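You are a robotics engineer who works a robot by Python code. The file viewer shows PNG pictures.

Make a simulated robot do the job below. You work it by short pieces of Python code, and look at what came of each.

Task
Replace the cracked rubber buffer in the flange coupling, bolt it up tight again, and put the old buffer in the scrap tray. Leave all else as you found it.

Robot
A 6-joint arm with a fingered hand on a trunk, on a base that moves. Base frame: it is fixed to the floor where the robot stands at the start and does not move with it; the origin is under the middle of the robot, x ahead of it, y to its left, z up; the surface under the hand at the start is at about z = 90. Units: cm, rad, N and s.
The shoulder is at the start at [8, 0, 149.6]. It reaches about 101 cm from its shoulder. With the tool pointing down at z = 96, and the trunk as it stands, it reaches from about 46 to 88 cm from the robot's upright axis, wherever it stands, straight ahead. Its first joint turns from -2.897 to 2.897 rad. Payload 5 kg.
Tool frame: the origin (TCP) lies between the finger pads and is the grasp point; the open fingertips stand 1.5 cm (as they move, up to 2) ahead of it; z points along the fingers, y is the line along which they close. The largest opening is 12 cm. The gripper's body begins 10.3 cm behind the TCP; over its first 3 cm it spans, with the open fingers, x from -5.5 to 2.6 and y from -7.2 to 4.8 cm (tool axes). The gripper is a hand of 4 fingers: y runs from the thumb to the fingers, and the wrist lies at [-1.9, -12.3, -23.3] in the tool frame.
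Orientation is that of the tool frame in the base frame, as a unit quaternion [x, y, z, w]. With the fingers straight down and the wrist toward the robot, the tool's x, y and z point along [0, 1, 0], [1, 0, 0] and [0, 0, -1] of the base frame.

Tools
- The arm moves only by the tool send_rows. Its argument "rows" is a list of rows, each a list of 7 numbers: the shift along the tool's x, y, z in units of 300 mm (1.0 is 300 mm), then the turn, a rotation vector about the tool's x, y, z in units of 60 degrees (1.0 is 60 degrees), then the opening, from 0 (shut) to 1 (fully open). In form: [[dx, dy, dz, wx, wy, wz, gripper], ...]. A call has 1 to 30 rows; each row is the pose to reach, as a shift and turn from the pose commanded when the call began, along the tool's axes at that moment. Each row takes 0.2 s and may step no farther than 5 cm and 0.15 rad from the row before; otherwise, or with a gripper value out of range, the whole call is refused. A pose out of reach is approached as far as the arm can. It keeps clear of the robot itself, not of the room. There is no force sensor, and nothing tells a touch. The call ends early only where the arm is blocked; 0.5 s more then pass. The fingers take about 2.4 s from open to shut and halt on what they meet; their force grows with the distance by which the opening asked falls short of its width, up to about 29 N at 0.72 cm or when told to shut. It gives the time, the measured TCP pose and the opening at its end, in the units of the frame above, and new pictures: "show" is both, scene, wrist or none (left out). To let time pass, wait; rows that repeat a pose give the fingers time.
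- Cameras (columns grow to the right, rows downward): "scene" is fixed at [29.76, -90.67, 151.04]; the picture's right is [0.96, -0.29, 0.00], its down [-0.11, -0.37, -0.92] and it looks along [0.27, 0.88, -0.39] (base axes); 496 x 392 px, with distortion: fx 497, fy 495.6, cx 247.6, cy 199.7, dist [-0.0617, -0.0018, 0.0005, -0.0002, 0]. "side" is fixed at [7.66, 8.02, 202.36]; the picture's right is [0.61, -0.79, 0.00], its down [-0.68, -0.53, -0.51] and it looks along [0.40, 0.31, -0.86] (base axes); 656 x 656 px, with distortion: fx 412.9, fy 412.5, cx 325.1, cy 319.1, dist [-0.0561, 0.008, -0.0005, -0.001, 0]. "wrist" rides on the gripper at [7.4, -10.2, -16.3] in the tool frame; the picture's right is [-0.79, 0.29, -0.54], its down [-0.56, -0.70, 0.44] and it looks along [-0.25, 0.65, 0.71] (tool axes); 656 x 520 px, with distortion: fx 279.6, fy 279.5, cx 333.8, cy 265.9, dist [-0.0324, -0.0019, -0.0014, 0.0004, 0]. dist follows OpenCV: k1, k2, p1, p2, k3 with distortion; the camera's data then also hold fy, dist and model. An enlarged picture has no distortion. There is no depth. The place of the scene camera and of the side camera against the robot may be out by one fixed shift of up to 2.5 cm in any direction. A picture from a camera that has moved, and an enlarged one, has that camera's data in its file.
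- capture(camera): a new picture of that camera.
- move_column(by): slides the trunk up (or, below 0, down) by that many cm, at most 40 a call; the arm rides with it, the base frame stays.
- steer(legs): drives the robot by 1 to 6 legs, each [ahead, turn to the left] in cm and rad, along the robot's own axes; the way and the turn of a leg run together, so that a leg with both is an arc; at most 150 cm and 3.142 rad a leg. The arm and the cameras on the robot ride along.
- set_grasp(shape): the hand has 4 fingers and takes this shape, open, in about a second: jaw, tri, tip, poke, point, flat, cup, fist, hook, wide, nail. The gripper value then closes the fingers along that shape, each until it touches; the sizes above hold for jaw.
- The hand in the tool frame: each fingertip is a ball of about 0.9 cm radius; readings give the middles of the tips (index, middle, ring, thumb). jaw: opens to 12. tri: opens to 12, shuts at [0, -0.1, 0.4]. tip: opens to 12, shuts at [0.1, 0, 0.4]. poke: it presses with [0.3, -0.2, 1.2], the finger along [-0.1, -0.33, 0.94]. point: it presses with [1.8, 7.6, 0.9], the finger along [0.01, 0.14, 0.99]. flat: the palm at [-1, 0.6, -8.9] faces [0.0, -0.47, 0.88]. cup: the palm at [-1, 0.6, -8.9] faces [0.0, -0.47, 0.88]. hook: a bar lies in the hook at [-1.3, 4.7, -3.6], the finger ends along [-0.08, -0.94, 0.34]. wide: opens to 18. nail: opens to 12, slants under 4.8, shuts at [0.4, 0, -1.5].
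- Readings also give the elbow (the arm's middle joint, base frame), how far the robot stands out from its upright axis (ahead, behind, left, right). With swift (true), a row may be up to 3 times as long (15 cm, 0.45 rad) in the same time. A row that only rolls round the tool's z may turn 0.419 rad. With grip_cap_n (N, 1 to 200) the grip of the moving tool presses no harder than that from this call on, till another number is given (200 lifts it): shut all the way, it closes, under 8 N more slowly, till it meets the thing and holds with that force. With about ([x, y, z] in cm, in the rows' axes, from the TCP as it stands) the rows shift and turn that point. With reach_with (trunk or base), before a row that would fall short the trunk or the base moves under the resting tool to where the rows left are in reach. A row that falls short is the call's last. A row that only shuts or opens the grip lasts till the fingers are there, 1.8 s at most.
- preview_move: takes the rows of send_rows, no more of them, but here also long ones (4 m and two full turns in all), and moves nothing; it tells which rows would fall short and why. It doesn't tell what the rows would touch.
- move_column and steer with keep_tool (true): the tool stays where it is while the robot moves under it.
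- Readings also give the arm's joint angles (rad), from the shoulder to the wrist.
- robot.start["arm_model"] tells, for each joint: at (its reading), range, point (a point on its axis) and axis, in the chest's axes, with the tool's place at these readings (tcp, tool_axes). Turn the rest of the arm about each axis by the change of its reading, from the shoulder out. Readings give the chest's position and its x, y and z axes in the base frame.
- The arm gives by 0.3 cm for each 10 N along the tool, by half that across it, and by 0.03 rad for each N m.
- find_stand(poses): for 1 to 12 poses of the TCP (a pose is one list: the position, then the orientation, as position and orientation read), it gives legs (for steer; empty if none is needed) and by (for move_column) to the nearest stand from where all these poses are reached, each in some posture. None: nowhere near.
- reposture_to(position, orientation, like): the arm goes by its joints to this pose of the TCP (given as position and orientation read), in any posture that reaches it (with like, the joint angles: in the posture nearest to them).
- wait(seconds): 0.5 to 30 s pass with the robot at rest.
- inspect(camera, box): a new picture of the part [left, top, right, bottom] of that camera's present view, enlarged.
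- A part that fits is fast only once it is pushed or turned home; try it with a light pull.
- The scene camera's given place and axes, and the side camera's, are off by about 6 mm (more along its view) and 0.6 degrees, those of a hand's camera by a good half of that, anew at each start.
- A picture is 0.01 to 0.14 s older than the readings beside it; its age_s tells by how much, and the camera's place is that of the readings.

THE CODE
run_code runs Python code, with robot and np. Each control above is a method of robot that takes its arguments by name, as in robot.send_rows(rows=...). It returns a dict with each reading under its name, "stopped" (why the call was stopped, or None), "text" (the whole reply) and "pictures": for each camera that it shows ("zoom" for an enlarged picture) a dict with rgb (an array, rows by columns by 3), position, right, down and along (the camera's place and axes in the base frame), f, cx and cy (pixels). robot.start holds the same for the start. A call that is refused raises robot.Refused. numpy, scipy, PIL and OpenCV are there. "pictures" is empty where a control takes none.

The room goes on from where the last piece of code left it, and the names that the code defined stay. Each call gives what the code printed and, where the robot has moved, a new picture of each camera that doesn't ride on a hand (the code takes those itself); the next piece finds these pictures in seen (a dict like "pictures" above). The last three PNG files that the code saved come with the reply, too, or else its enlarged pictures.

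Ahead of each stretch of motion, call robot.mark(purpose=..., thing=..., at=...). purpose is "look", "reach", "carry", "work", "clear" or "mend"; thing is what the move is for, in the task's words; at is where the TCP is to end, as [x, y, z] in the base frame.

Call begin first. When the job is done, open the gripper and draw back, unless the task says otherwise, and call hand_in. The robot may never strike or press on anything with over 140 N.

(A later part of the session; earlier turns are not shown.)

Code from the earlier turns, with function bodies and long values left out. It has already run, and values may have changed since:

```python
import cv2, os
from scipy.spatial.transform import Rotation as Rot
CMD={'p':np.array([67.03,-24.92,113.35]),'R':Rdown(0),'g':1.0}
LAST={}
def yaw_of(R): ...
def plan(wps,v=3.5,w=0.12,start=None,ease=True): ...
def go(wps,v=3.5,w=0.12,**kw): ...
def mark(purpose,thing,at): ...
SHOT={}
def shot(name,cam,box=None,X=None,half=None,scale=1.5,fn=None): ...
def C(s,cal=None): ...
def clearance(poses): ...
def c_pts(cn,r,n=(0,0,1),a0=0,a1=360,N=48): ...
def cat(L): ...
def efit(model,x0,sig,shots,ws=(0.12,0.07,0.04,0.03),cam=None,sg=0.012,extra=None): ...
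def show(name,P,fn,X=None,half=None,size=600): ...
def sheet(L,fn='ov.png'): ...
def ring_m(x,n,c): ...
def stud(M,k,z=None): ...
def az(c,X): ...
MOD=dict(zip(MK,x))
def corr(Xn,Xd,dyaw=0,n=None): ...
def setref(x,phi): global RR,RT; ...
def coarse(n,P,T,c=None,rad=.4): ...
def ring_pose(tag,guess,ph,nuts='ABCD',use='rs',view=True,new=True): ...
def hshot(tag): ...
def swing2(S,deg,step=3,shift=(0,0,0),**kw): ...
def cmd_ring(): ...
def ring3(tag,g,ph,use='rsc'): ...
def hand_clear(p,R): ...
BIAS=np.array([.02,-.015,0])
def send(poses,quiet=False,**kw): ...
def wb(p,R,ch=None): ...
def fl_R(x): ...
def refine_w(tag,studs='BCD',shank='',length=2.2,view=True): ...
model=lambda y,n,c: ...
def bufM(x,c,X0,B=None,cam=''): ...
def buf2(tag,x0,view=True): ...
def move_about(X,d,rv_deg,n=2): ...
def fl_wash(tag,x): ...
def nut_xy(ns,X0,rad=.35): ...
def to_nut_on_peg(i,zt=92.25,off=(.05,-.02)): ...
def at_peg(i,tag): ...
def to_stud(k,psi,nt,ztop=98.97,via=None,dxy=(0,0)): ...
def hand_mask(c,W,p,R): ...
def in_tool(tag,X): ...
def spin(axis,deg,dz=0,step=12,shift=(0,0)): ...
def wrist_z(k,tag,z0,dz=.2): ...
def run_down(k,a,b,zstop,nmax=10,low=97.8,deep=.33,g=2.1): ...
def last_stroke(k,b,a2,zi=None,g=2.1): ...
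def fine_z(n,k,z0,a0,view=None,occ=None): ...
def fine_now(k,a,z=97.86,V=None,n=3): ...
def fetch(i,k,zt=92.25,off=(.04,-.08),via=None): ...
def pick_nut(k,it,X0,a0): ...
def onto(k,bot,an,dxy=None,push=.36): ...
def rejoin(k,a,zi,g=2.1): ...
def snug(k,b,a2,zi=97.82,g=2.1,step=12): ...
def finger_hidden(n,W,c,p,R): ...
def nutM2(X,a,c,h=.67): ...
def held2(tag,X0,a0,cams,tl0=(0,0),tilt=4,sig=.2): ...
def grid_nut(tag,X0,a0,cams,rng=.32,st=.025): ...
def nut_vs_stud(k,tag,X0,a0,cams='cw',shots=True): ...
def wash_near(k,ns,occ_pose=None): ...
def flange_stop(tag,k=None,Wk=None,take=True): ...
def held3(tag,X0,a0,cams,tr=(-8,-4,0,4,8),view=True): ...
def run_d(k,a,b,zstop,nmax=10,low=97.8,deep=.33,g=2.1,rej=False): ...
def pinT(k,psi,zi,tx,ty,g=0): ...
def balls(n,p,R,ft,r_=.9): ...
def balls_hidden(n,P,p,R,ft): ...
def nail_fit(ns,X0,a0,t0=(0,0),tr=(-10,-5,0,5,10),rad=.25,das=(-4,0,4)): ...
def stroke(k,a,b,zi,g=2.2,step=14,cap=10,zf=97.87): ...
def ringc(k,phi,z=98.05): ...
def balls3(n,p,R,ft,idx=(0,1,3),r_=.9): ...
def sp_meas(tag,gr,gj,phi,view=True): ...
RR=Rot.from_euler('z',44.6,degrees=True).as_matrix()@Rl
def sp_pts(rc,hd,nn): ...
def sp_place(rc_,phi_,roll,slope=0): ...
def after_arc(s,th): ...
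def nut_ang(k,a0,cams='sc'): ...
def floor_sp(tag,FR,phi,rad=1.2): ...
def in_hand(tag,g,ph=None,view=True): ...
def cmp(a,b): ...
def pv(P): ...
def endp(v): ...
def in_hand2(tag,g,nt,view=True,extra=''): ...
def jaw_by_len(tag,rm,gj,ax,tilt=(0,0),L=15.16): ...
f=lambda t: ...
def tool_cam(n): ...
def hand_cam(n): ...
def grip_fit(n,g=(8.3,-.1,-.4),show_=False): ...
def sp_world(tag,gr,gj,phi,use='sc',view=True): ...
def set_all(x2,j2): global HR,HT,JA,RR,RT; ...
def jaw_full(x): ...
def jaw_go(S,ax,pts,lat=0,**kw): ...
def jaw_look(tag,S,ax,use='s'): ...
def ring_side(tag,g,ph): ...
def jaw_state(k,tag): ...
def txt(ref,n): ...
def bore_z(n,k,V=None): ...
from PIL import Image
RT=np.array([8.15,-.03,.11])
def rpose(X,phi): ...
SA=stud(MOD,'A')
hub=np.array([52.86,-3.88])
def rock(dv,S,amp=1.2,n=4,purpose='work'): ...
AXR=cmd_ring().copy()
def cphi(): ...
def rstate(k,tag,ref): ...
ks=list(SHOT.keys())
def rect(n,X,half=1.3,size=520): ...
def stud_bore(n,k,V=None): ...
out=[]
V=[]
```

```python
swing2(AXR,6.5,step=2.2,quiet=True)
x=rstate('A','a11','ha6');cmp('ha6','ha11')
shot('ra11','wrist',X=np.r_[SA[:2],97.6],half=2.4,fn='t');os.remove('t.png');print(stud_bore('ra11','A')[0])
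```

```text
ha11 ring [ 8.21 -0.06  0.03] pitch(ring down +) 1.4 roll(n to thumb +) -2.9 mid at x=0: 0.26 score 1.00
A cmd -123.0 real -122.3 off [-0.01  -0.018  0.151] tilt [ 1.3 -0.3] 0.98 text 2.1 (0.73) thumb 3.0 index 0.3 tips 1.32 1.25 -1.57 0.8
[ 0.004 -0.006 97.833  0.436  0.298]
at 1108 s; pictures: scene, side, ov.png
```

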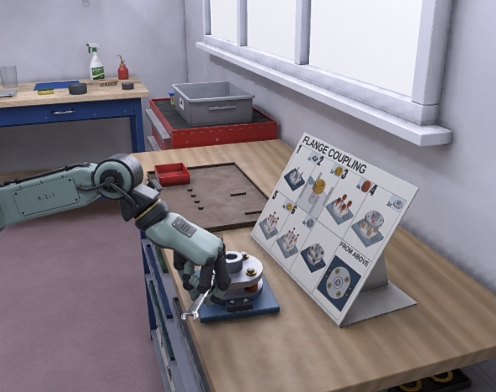

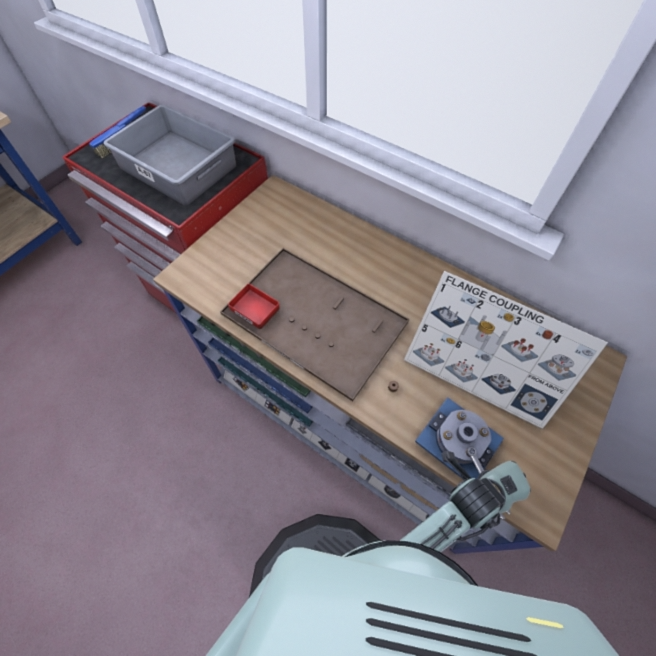

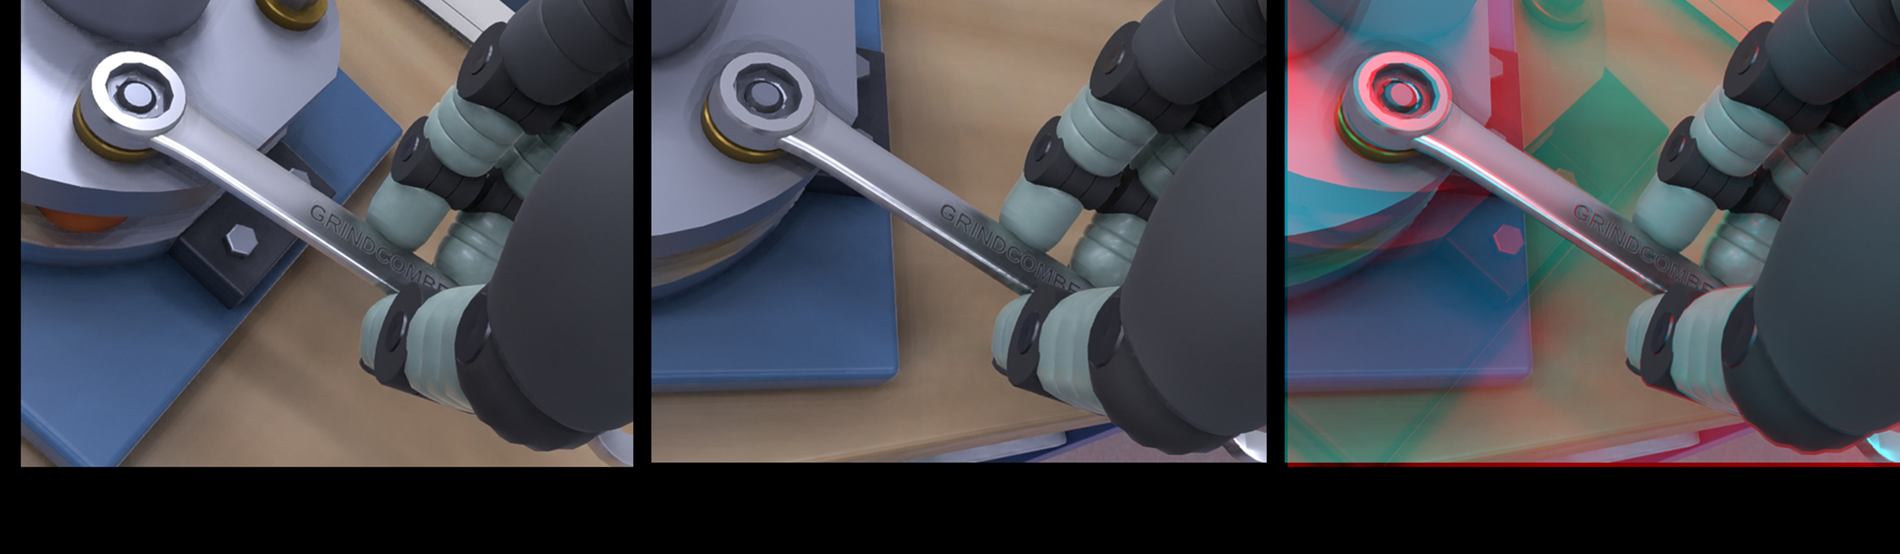

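```python
V=[]
for n in('ra6','ra10','ra11'): stud_bore(n,'A',V)
sheet(V)
print(LAST['r']['fingertips'])
```

```text
[[1.05, 1.32, 0.52], [-1.18, 1.25, 0.52], [-3.36, -0.46, -7.75], [0.09, -1.57, 0.49]]
at 1108 s; pictures: ov.png
```

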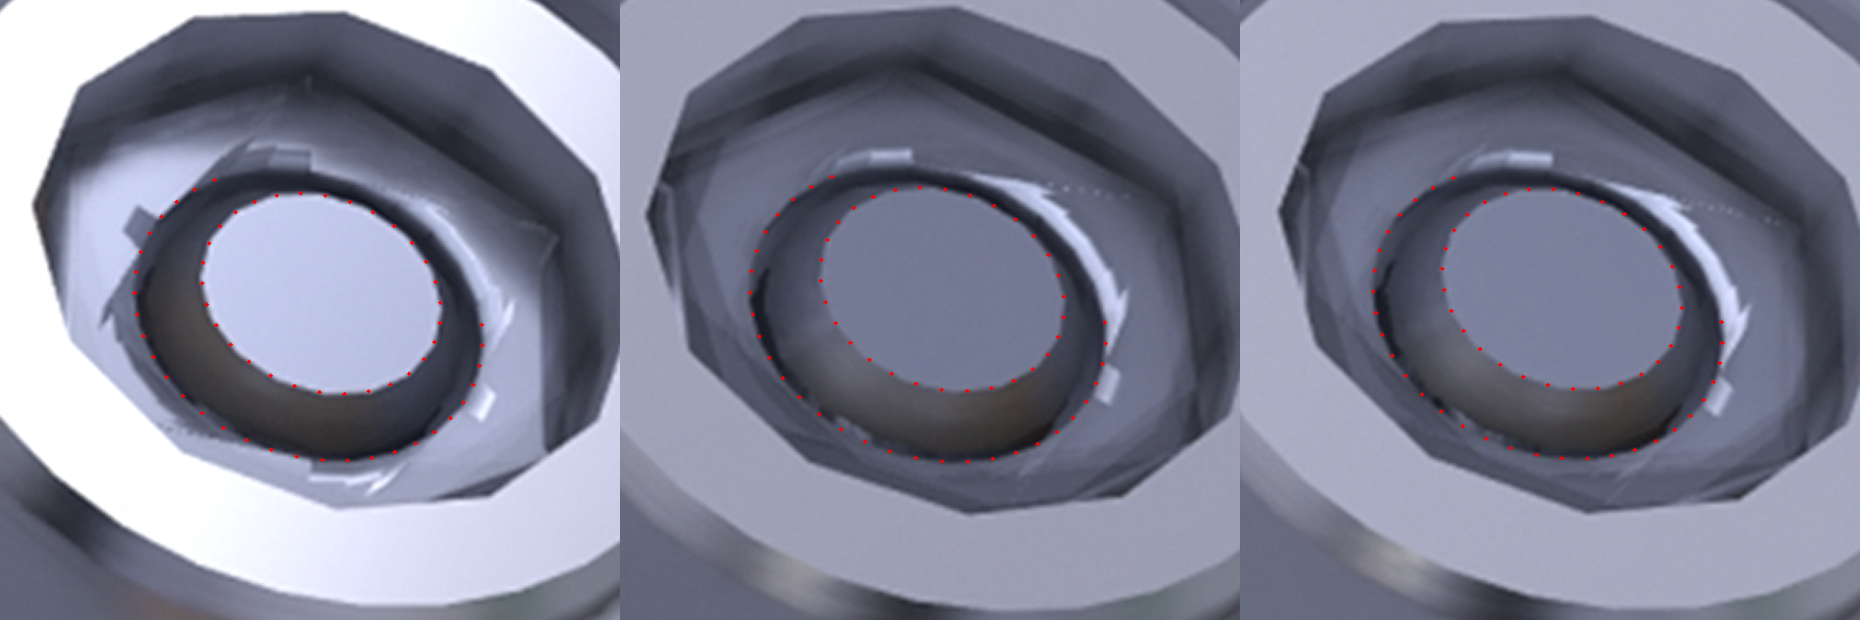

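```python
dv=CMD['R']@np.array([.05,-.03,0]);dv[2]=.38
swc=AXR.copy()
rock(dv,AXR,amp=1.0,purpose='clear')
hshot('a12');grip_fit('ha12',g=(8.15,0,0));r=LAST['r'];print(txt('ha6','ha12'),r['fingertips'],r['grip_width']);cmp('ha11','ha12')
```

```text
ha12 ring [ 8.18 -0.04  0.21] pitch(ring down +) 2.6 roll(n to thumb +) -2.9 mid at x=0: 0.25 score 1.00
text 4.0 (0.71) thumb 4.0 index 0.2 [[1.05, 1.32, 0.52], [-1.18, 1.25, 0.52], [-3.36, -0.46, -7.75], [0.09, -1.57, 0.49]] 0.81
at 1110 s; pictures: scene, side, ov.png
```

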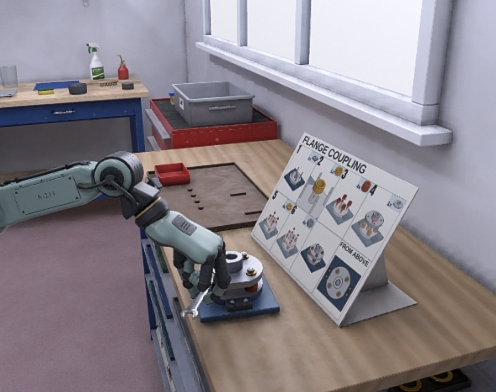

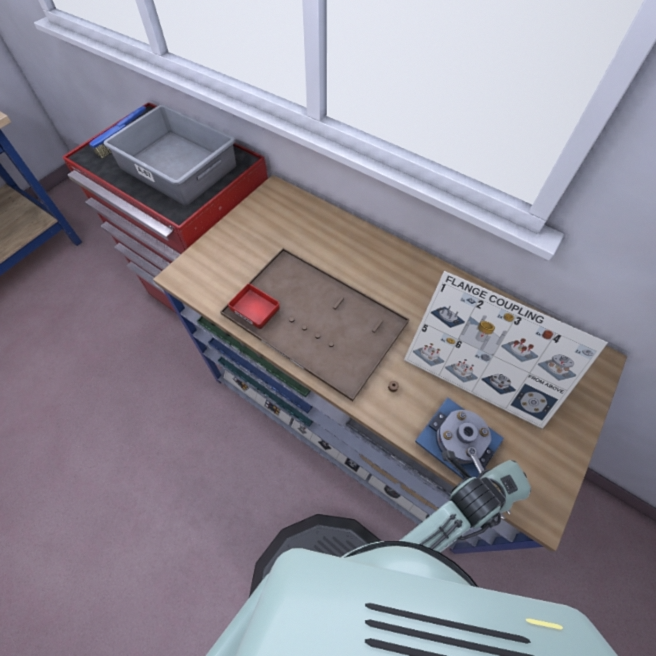

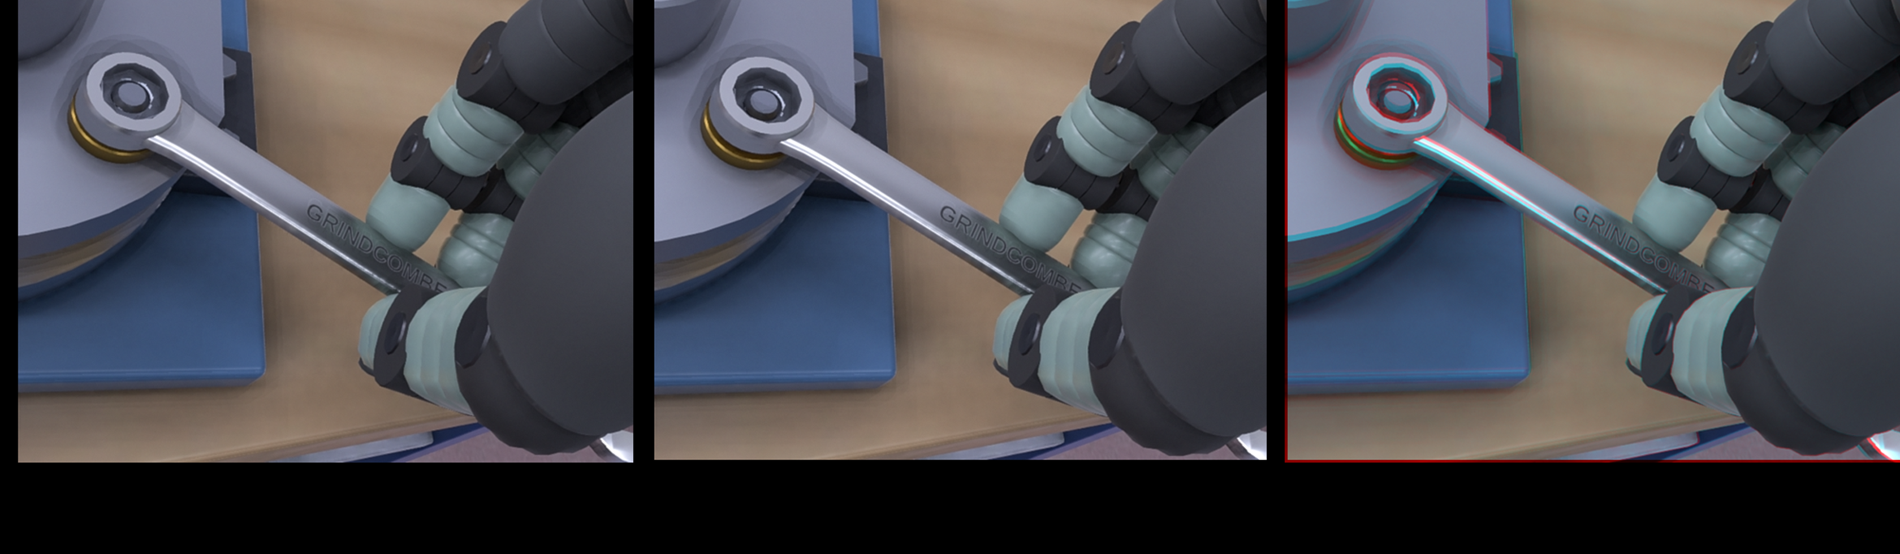

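```python
send([(CMD['p'],CMD['R'],0)]*4,quiet=True)
hshot('a13');grip_fit('ha13',g=(8.15,0,0.1));r=LAST['r'];print(txt('ha6','ha13'),r['fingertips'],r['grip_width'],r['time_s']);print(r['text'])
for n in('hu0','hu1','ha0','ha6','ha8','ha10','ha11','ht0'): print(n,SHOT[n]['r']['fingertips'],SHOT[n]['r']['grip_width'])
```

```text
ha13 ring [ 8.17 -0.07  0.21] pitch(ring down +) 2.7 roll(n to thumb +) -3.0 mid at x=0: 0.25 score 1.00
text 5.1 (0.69) thumb 4.0 index 0.2 [[1.05, 1.32, 0.52], [-1.18, 1.25, 0.52], [-3.36, -0.46, -7.75], [0.09, -1.57, 0.49]] 0.81 1110.5
time_s: 1110.5
position: [45.05, -13.85, 98.37]
orientation: [0.876, 0.481, 0.019, 0.018]
grip_width: 0.81
shape: tri
fingertips: [[1.05, 1.32, 0.52], [-1.18, 1.25, 0.52], [-3.36, -0.46, -7.75], [0.09, -1.57, 0.49]]
joint angles: [0.305, -0.271, 0.0, 2.112, -0.159, -1.162, 0.264]
elbow: [0.44, 1.84, 115.62]
joints allow a turn about the tool's z of: [1.396, -1.92]
trunk travel left (down, up): [-83.7, 0.3]
robot x, y, heading: [-0.56, -0.18, -0.014]
stands out: [51.1, 29.6, 33.8, 33.8]
chest position: [-0.85, -0.24, 155.83]
chest axes: [[0.9999, -0.012, -0.0001], [0.012, 0.9999, 0.0], [0.0001, 0.0, 1.0]]
hu0 [[1.14, 1.23, 0.49], [-1.08, 1.19, 0.51], [-3.36, -0.46, -7.75], [0.04, -1.58, 0.41]] 0.75
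hu1 [[1.05, 1.32, 0.52], [-1.2, 1.28, 0.5], [-3.36, -0.46, -7.75], [0.04, -1.58, 0.41]] 0.68
ha0 [[1.05, 1.32, 0.52], [-1.04, 1.26, 0.44], [-3.36, -0.46, -7.75], [0.04, -1.58, 0.41]] 0.69
ha6 [[1.05, 1.32, 0.52], [-1.04, 1.26, 0.44], [-3.36, -0.46, -7.75], [-0.07, -1.46, 0.45]] 0.67
ha8 [[1.05, 1.32, 0.52], [-1.04, 1.26, 0.44], [-3.36, -0.46, -7.75], [-0.07, -1.46, 0.45]] 0.72
ha10 [[1.05, 1.32, 0.52], [-1.15, 1.34, 0.48], [-3.36, -0.46, -7.75], [-0.07, -1.46, 0.45]] 0.72
ha11 [[1.05, 1.32, 0.52], [-1.18, 1.25, 0.52], [-3.36, -0.46, -7.75], [0.09, -1.57, 0.49]] 0.8
ht0 [[1.06, 1.29, 0.5], [-1.09, 1.3, 0.54], [-3.36, -0.46, -7.75], [0.0, -1.5, 0.45]] 0.74
at 1111 s; pictures: scene, side, 2832_zoom.png
```

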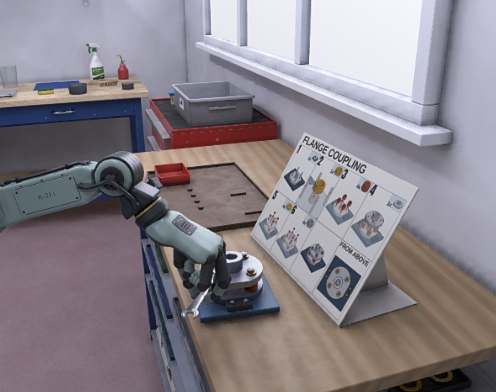

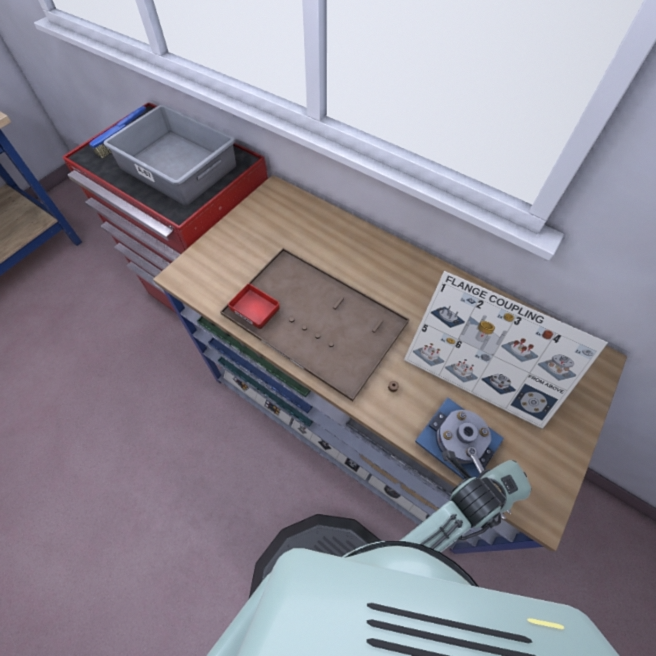

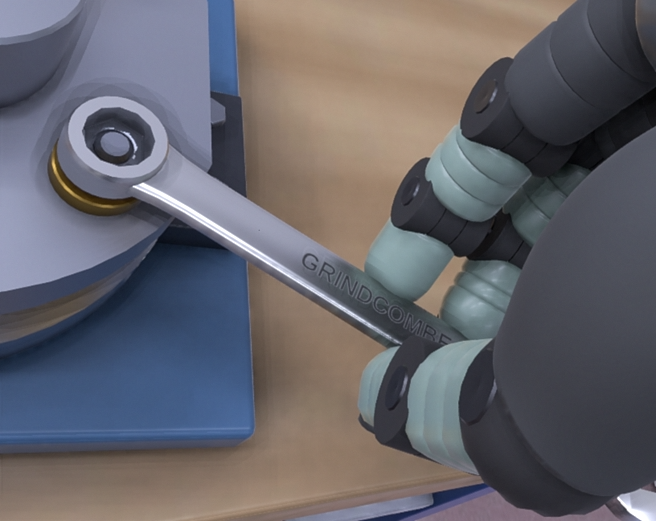

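```python
dv=CMD['R']@np.array([.02,-.04,0]);dv[2]=.6
rock(dv,AXR,amp=1.5,n=5,purpose='clear')
hshot('a14');grip_fit('ha14',g=(8.15,0,0.2));r=LAST['r'];print(txt('ha6','ha14'),r['fingertips'],r['grip_width']);cmp('ha13','ha14')
print(cmd_ring())
```

```text
ha14 ring [ 8.16 -0.22  0.05] pitch(ring down +) 1.7 roll(n to thumb +) -2.9 mid at x=0: 0.23 score 1.00
text 6.2 (0.72) thumb 4.3 index 1.0 [[1.07, 1.22, 0.48], [-1.18, 1.25, 0.52], [-3.36, -0.46, -7.75], [0.09, -1.57, 0.49]] 0.81
[49.337 -6.954 99.03 ]
at 1112 s; pictures: scene, side, ov.png
```

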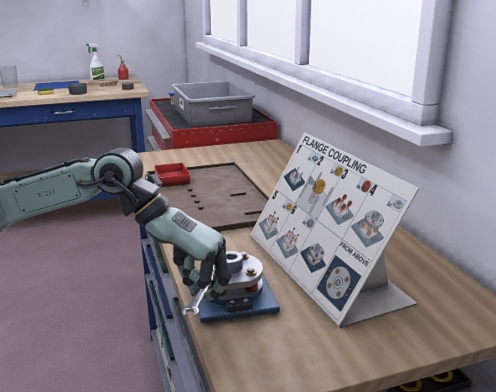

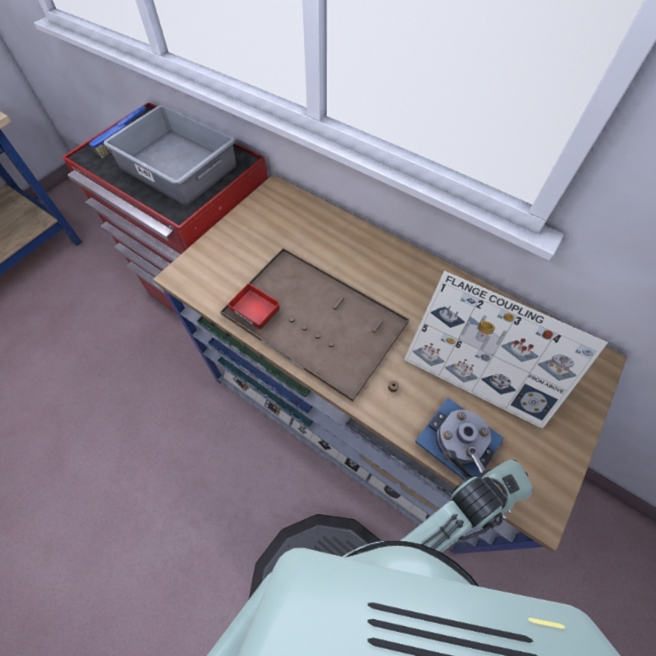

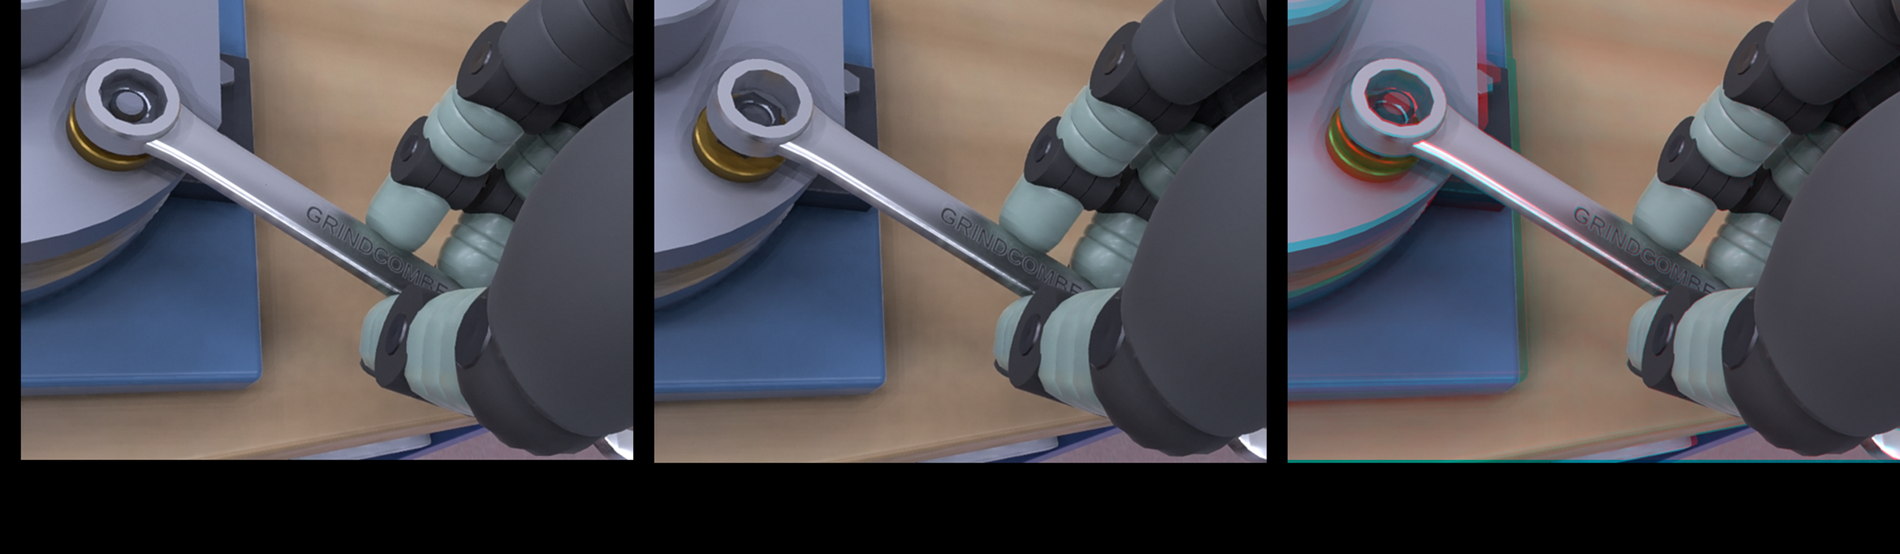

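```python
RT=RT+np.array([.03,-.21,.01]);RR=Rot.from_euler('z',-.8,degrees=True).as_matrix()@RR
SB=stud(MOD,'B');phB=MOD['aB']-120;print(cphi(),phB,cmd_ring())
W=[(*rpose((50.4,-7.8,99.5),-114),None),(*rpose((52.7,-8.5,99.7),-97),None),(*rpose((55.3,-7.9,99.5),-79),None),(*rpose((SB[0],SB[1],99.15),phB),None),(*rpose((SB[0],SB[1],98.85),phB),None)]
P=plan(W,v=[1.2,1.8,1.8,.8,.3],w=.07)
clearance(P[::2]);print(pv(P),len(P))
print([round(np.linalg.norm((p+R@RT)[:2]-hub)-3.42,2) for p,R,g in P])
print([(ph,wb(*ringc('B',ph)),hand_clear(*ringc('B',ph))) for ph in(-74,-100,-123,-130)])
mark('reach','nut of the flange coupling',P[-1][0]);send(P,quiet=True)
hshot('b0');xg=grip_fit('hb0',g=(8.15,-.2,.1))
MOD.update(aA=-2.+60)
RTOOL=np.array([8.25,-.35,.05])
xr=ring_pose('b0',[SB[0],SB[1],98.87],phB,nuts='ACD',use='rs');print('off',xr[:3]-SB)
x=ring3('b0',cmd_ring(),phB,use='sc');print(x[:3]-SB)
```

```text
-122.19541730234282 -74.14261412289183 [49.177 -6.816 99.01 ]
clear wrist/hand/cam [30.387  5.501 28.897] ik err 0.0 q end [ 0.492  0.163  0.     1.673  0.484 -1.33  -0.753]
every row is in reach 15
[np.float64(1.26), np.float64(1.25), np.float64(1.2), np.float64(1.16), np.float64(1.19), np.float64(1.22), np.float64(1.2), np.float64(1.13), np.float64(1.1), np.float64(1.15), np.float64(1.26), np.float64(1.32), np.float64(1.33), np.float64(1.33), np.float64(1.33)]
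[(-74, -1.311, np.float64(7.05)), (-100, -1.173, np.float64(10.51)), (-123, -1.184, np.float64(13.72)), (-130, -1.229, np.float64(14.8))]
hb0 ring [ 8.16 -0.23  0.07] pitch(ring down +) 1.9 roll(n to thumb +) -2.7 mid at x=0: 0.22 score 0.93
stop [ 0.022  0.049 -0.16   0.001 -0.001  0.002] (0.91, 0.88) 
 ring(hand) [55.986 -7.179 98.802]  ring(w) [ 56.15   -7.331  98.929  -0.168   0.733 -73.374] 0.99
   s wants shift [-0.07  -0.025 -0.042] 0.97
 ring rs [ 56.111  -7.347  98.988   0.136   1.015 -73.198] [1.0, 0.49]
off [0.094 0.078 1.039]
ring [ 56.072  -7.349  98.935   0.348   0.238 -73.348] [0.97, 0.33]
[0.055 0.076 0.986]
at 1115 s; pictures: scene, side, ov.png
```

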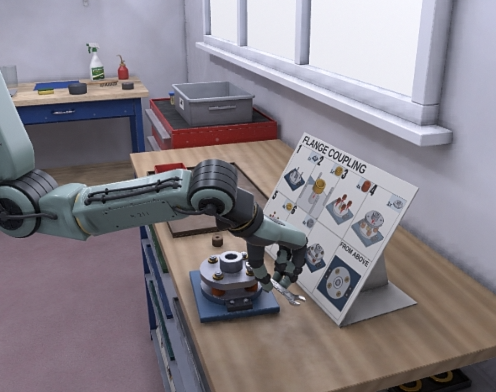

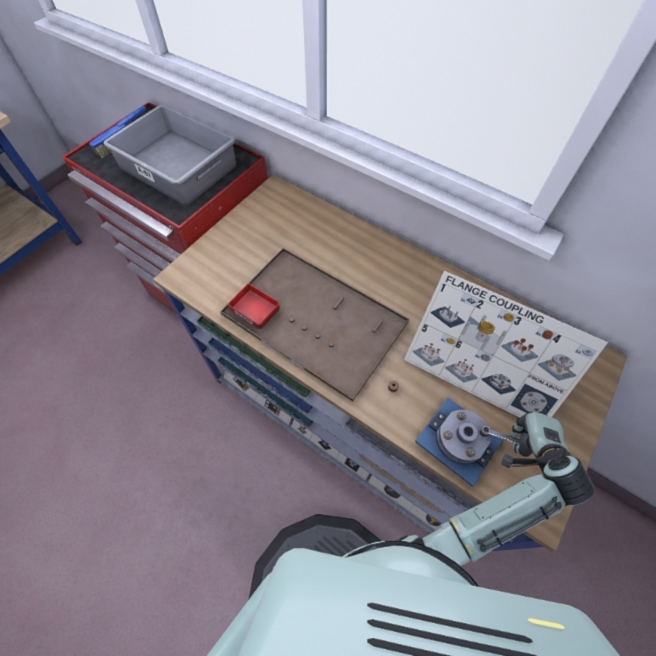

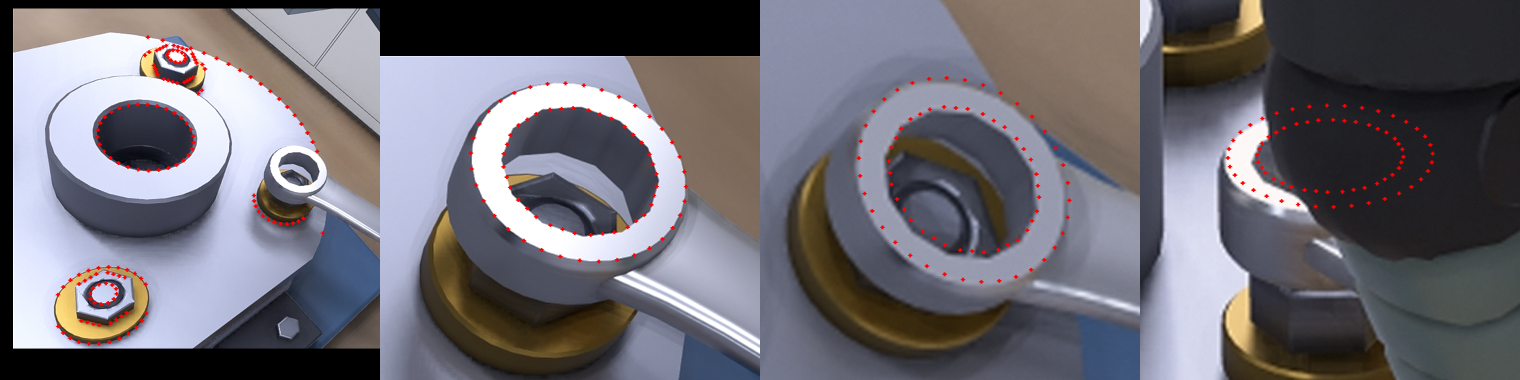

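```python
p,R=corr(x[:3],np.r_[SB[:2],98.73]+BIAS*.5,phB-x[5])
mark('work','nut of the flange coupling',p);go([(p,R,None)],v=.1,quiet=True)
xr=ring_pose('b1',[SB[0],SB[1],98.73],phB,nuts='ACD',use='rs');print('off',xr[:3]-SB)
x=ring3('b1',np.r_[SB[:2],98.73],phB,use='sc');print(x[:3]-SB)
hshot('b1')
sheet([show(n+'b1',ring_m(x,0,0)[0],None,X=x[:3]-[0,0,.4],half=1.7,size=620) for n in 'rsc'])
```

```text
stop [-0.006 -0.001 -0.24   0.    -0.     0.001] (0.91, 0.88) 
 ring(hand) [55.836 -7.351 98.347]  ring(w) [ 56.069  -7.412  98.55   -0.248   0.738 -74.069] 1.0
   s wants shift [-0.058 -0.017 -0.034] 0.99
 ring rs [ 55.988  -7.427  98.638  -1.167   2.155 -73.803] [0.62, 0.93]
off [-0.029 -0.002  0.689]
ring [ 56.002  -7.428  98.569   0.404   0.211 -73.987] [0.99, 0.25]
[-0.015 -0.004  0.62 ]
at 1116 s; pictures: scene, side, ov.png
```

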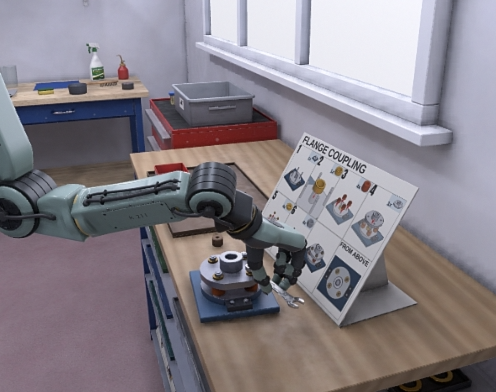

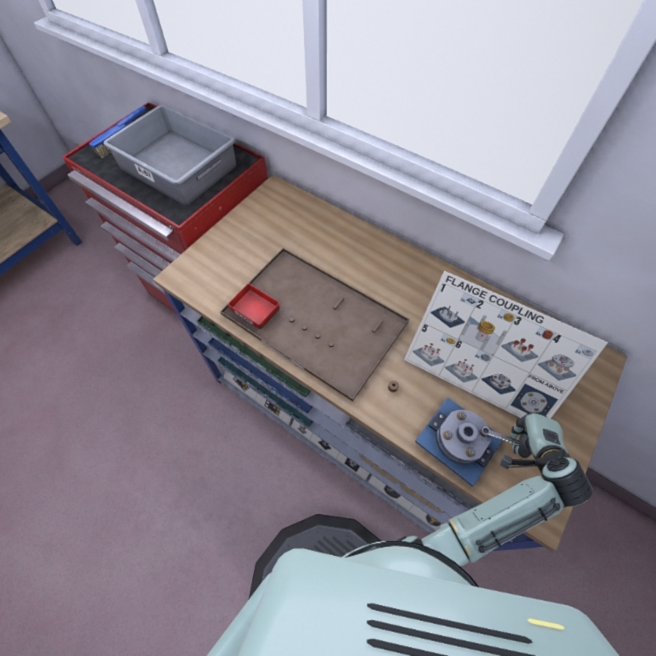

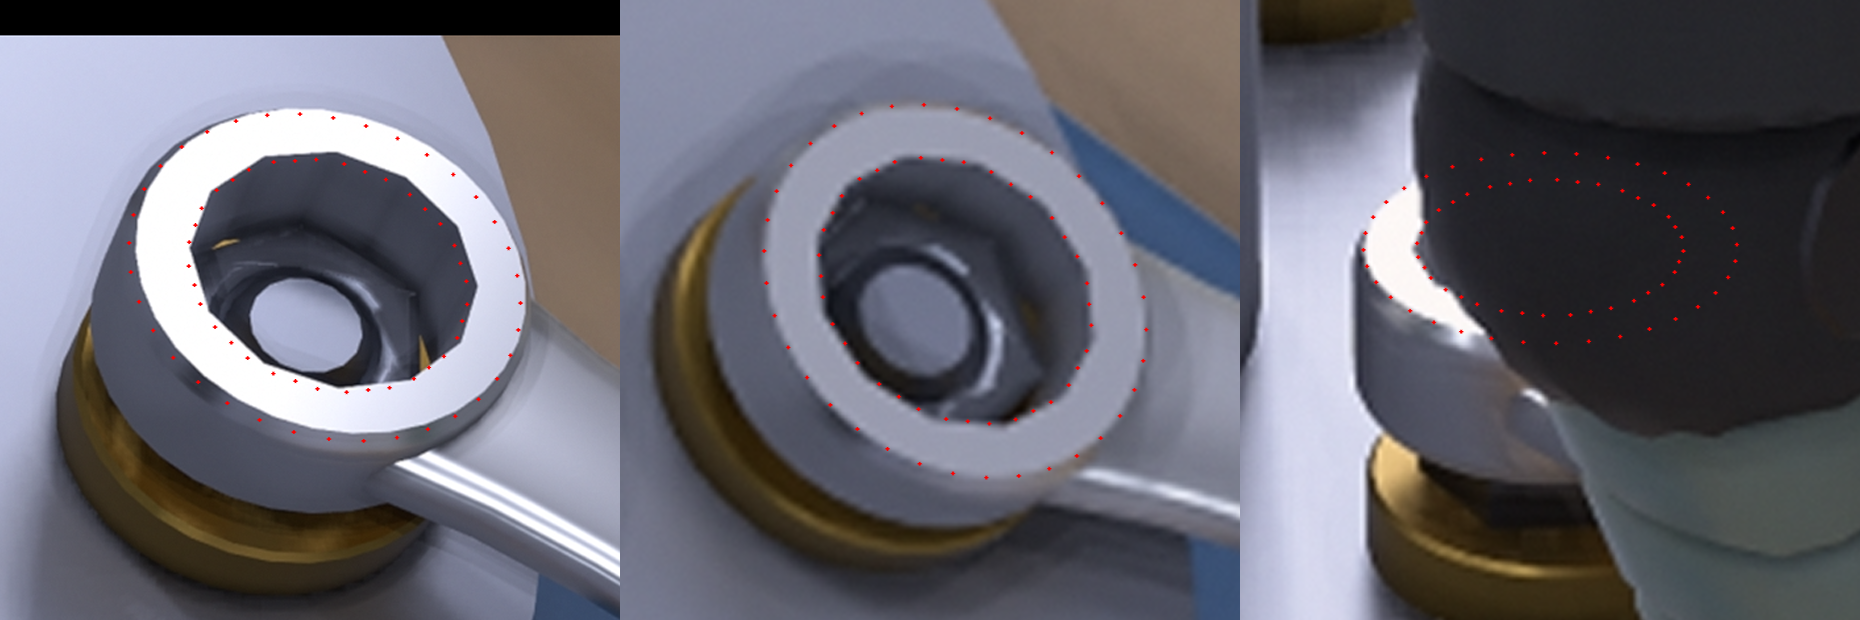

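```python
grip_fit('hb1',g=(8.15,-.2,.1));setref(x,x[5])
rock([.012,0,-.47],SB,amp=.8)
hshot('b2');xg=grip_fit('hb2',g=(8.15,-.2,0));print(txt('hb1','hb2'))
x=ring3('b1',np.r_[SB[:2],98.6],phB,use='sc') if False else None
xr=ring_pose('b2',[SB[0],SB[1],98.1],phB,nuts='ACD',use='rs',view=False)
x=ring3('b2',np.r_[SB[:2],98.1],phB,use='sc');print(x[:3]-SB)
sheet([show(n+'b2',ring_m(x,0,0)[0],None,X=x[:3]-[0,0,.4],half=1.7,size=620) for n in 'rsc'])
print('now',stud_bore('rb2','B')[0])
for n in('r34d','r36','r41d','r42'):
    print(n,SHOT[n]['r']['position'],'yaw %.1f'%yaw_of(SHOT[n]['cmd']['R']))
```

```text
hb1 ring [ 8.16 -0.2   0.11] pitch(ring down +) 1.8 roll(n to thumb +) -2.3 mid at x=0: 0.27 score 0.97
hb2 ring [ 8.18 -0.19 -0.19] pitch(ring down +) -0.4 roll(n to thumb +) -3.4 mid at x=0: 0.29 score 0.98
text -4.3 (0.85) thumb -0.4 index -0.0
stop [ 0.052 -0.142 -0.067 -0.    -0.002  0.001] (0.93, 0.88) 
 ring(hand) [55.929 -7.428 98.114]  ring(w) [ 56.125  -7.449  98.37    0.732  -1.225 -73.984] 0.95
   s wants shift [-0.058 -0.018 -0.034] 0.99
 ring rs [ 56.084  -7.464  98.429   0.936  -0.912 -74.826] [0.96, 0.59]
ring [ 56.032  -7.461  98.42    1.234  -1.919 -73.857] [0.99, 0.22]
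[ 0.015 -0.036  0.472]
now [ 0.008 -0.    97.844  0.437  0.299]
r34d [51.41, -14.3, 98.19] yaw -32.7
r36 [60.56, -14.43, 98.11] yaw 33.3
r41d [60.42, -8.13, 98.18] yaw 29.0
r42 [63.52, -5.2, 98.02] yaw 59.0
at 1118 s; pictures: scene, side, ov.png
```

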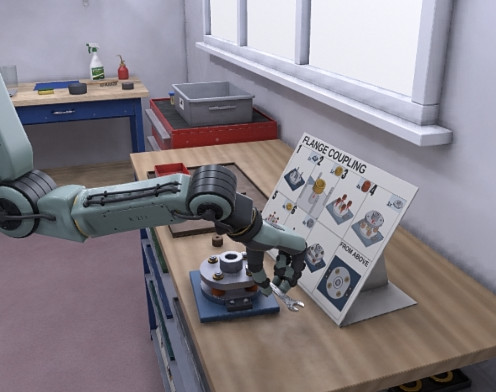

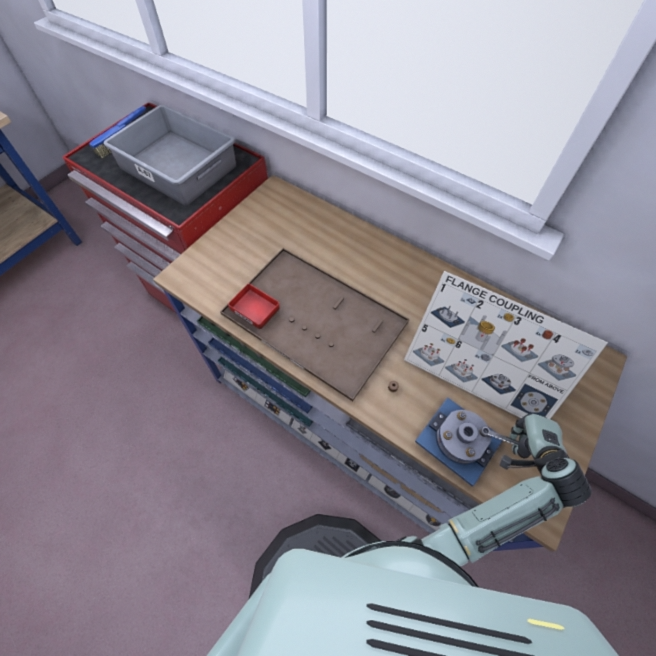

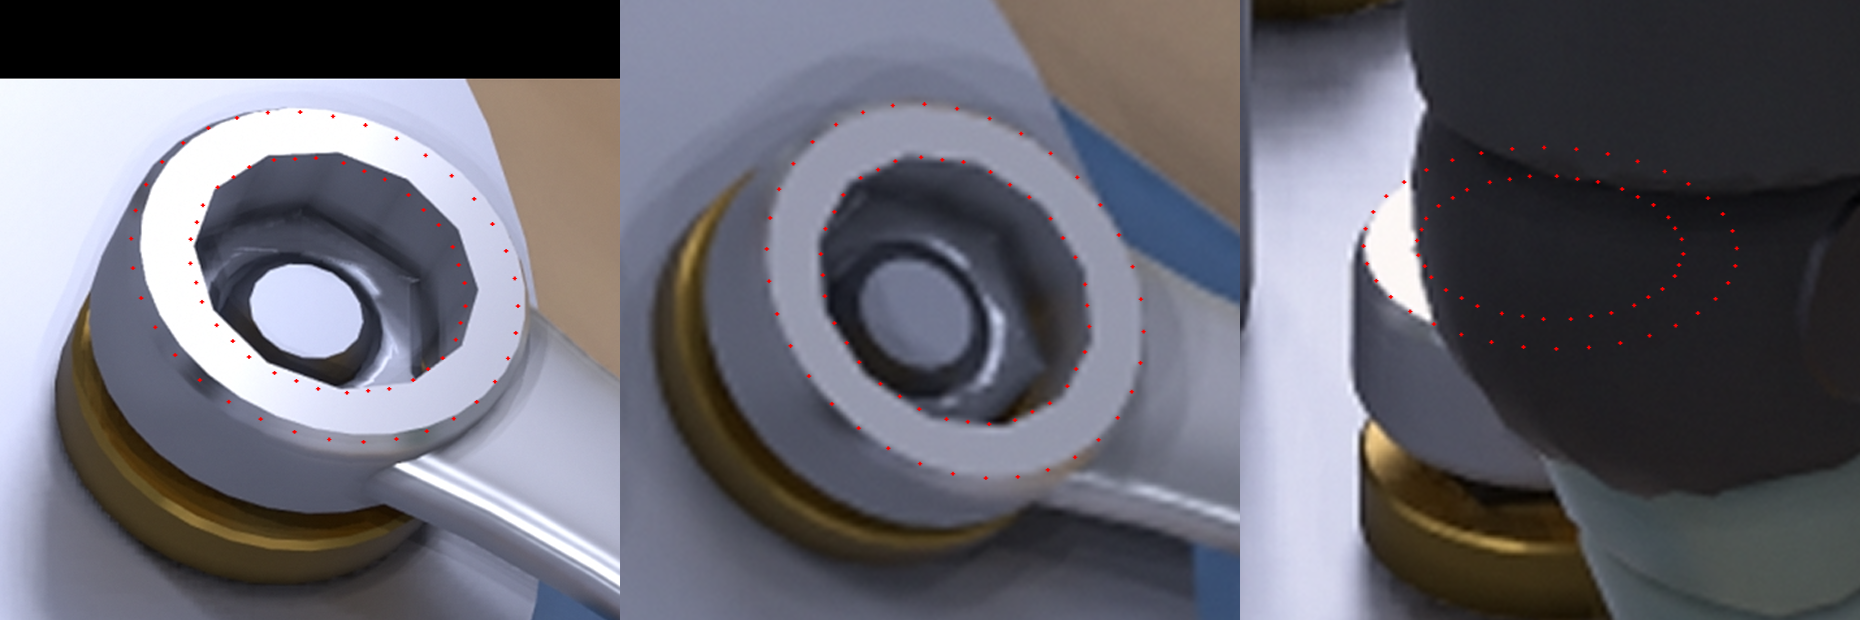

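```python
rock([-.015,.05,-.03],SB,amp=1.3)
hshot('b3');xg=grip_fit('hb3',g=(8.15,-.2,0));print(txt('hb1','hb3'))
xr=ring_pose('b3',[SB[0],SB[1],98.15],phB,nuts='ACD',use='rs',view=False)
x=ring3('b3',np.r_[SB[:2],98.15],phB,use='sc');print(x[:3]-SB)
sheet([show(n+'b3',ring_m(x,0,0)[0],None,X=x[:3]-[0,0,.4],half=1.7,size=620) for n in 'rsc'])
print('now',stud_bore('rb3','B')[0],'orig',stud_bore('r34d','B')[0],stud_bore('r36','B')[0])
```

```text
hb3 ring [ 8.15 -0.27 -0.06] pitch(ring down +) 0.7 roll(n to thumb +) -3.4 mid at x=0: 0.27 score 1.00
text -0.7 (0.93) thumb -0.3 index 0.1
stop [ 0.061  0.027 -0.185  0.001 -0.002  0.003] (0.9, 0.9) 
 ring(hand) [55.952 -7.397 97.998]  ring(w) [ 56.115  -7.402  98.252   0.378  -0.249 -74.139] 0.97
   s wants shift [-0.07  -0.027 -0.043] 0.99
 ring rs [ 56.067  -7.421  98.325   0.745   0.055 -74.155] [0.97, 0.55]
ring [ 56.011  -7.426  98.311   0.859  -1.438 -73.543] [0.99, 0.25]
[-0.006 -0.002  0.363]
now [ 0.005  0.005 97.848  0.435  0.299] orig [-0.005  0.001 97.843  0.436  0.298] [ 0.001  0.016 97.866  0.437  0.3  ]
at 1119 s; pictures: scene, side, ov.png
```

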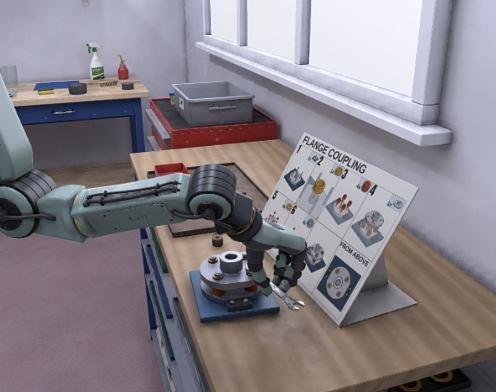

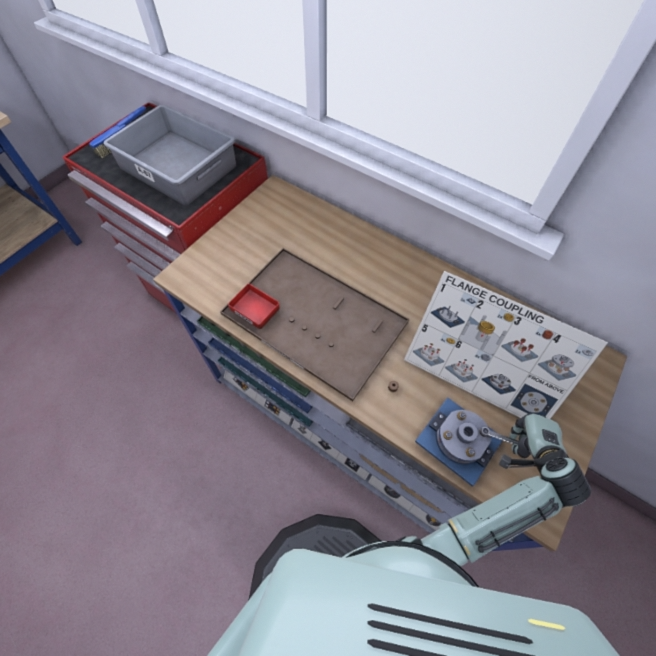

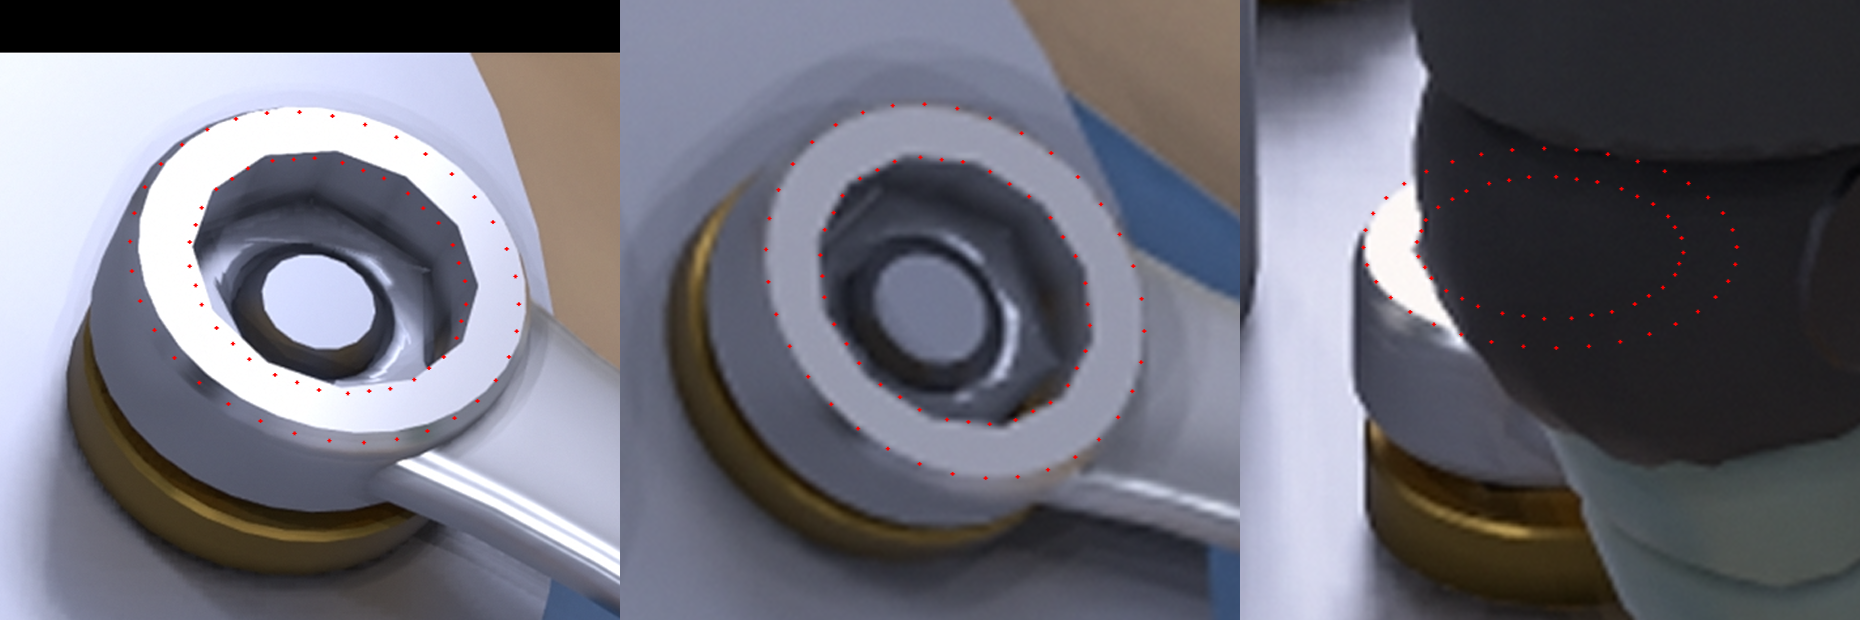

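```python
AXR=cmd_ring().copy();print(AXR-SB,cphi())
def swing3(S,seq):
    p0,R0_=CMD['p'].copy(),CMD['R'].copy();ax=np.r_[S[:2],0];L=[]
    for a,z in seq:
        Rz=Rot.from_euler('z',a,degrees=True).as_matrix();L.append((ax+[0,0,z]+Rz@(p0-ax),Rz@R0_,0))
    mark('work','nut of the flange coupling',L[-1][0]);send(L,quiet=True)
swing3(AXR,[(-1,-.07),(-2.2,-.14),(-4,-.17)]+[(-a,-.17) for a in np.arange(7,32,3.)])
x=rstate('B','b4','hb3');cmp('hb3','hb4')
shot('rb4','wrist',X=np.r_[SB[:2],97.6],half=2.4,fn='t');os.remove('t.png');print(stud_bore('rb4','B')[0])
```

```text
[-0.018  0.046  0.12 ] -73.9874582335929
hb4 ring [ 8.21 -0.25 -0.16] pitch(ring down +) -0.1 roll(n to thumb +) -3.0 mid at x=0: 0.28 score 1.00
B cmd -105.0 real -104.2 off [ 0.036 -0.023  0.151] tilt [ 0.4 -1.4] 1.0 text -2.4 (0.89) thumb -0.5 index -0.4 tips 1.22 1.25 -1.57 0.8
[-0.004 -0.004 97.834  0.441  0.301]
at 1122 s; pictures: scene, side, ov.png
```

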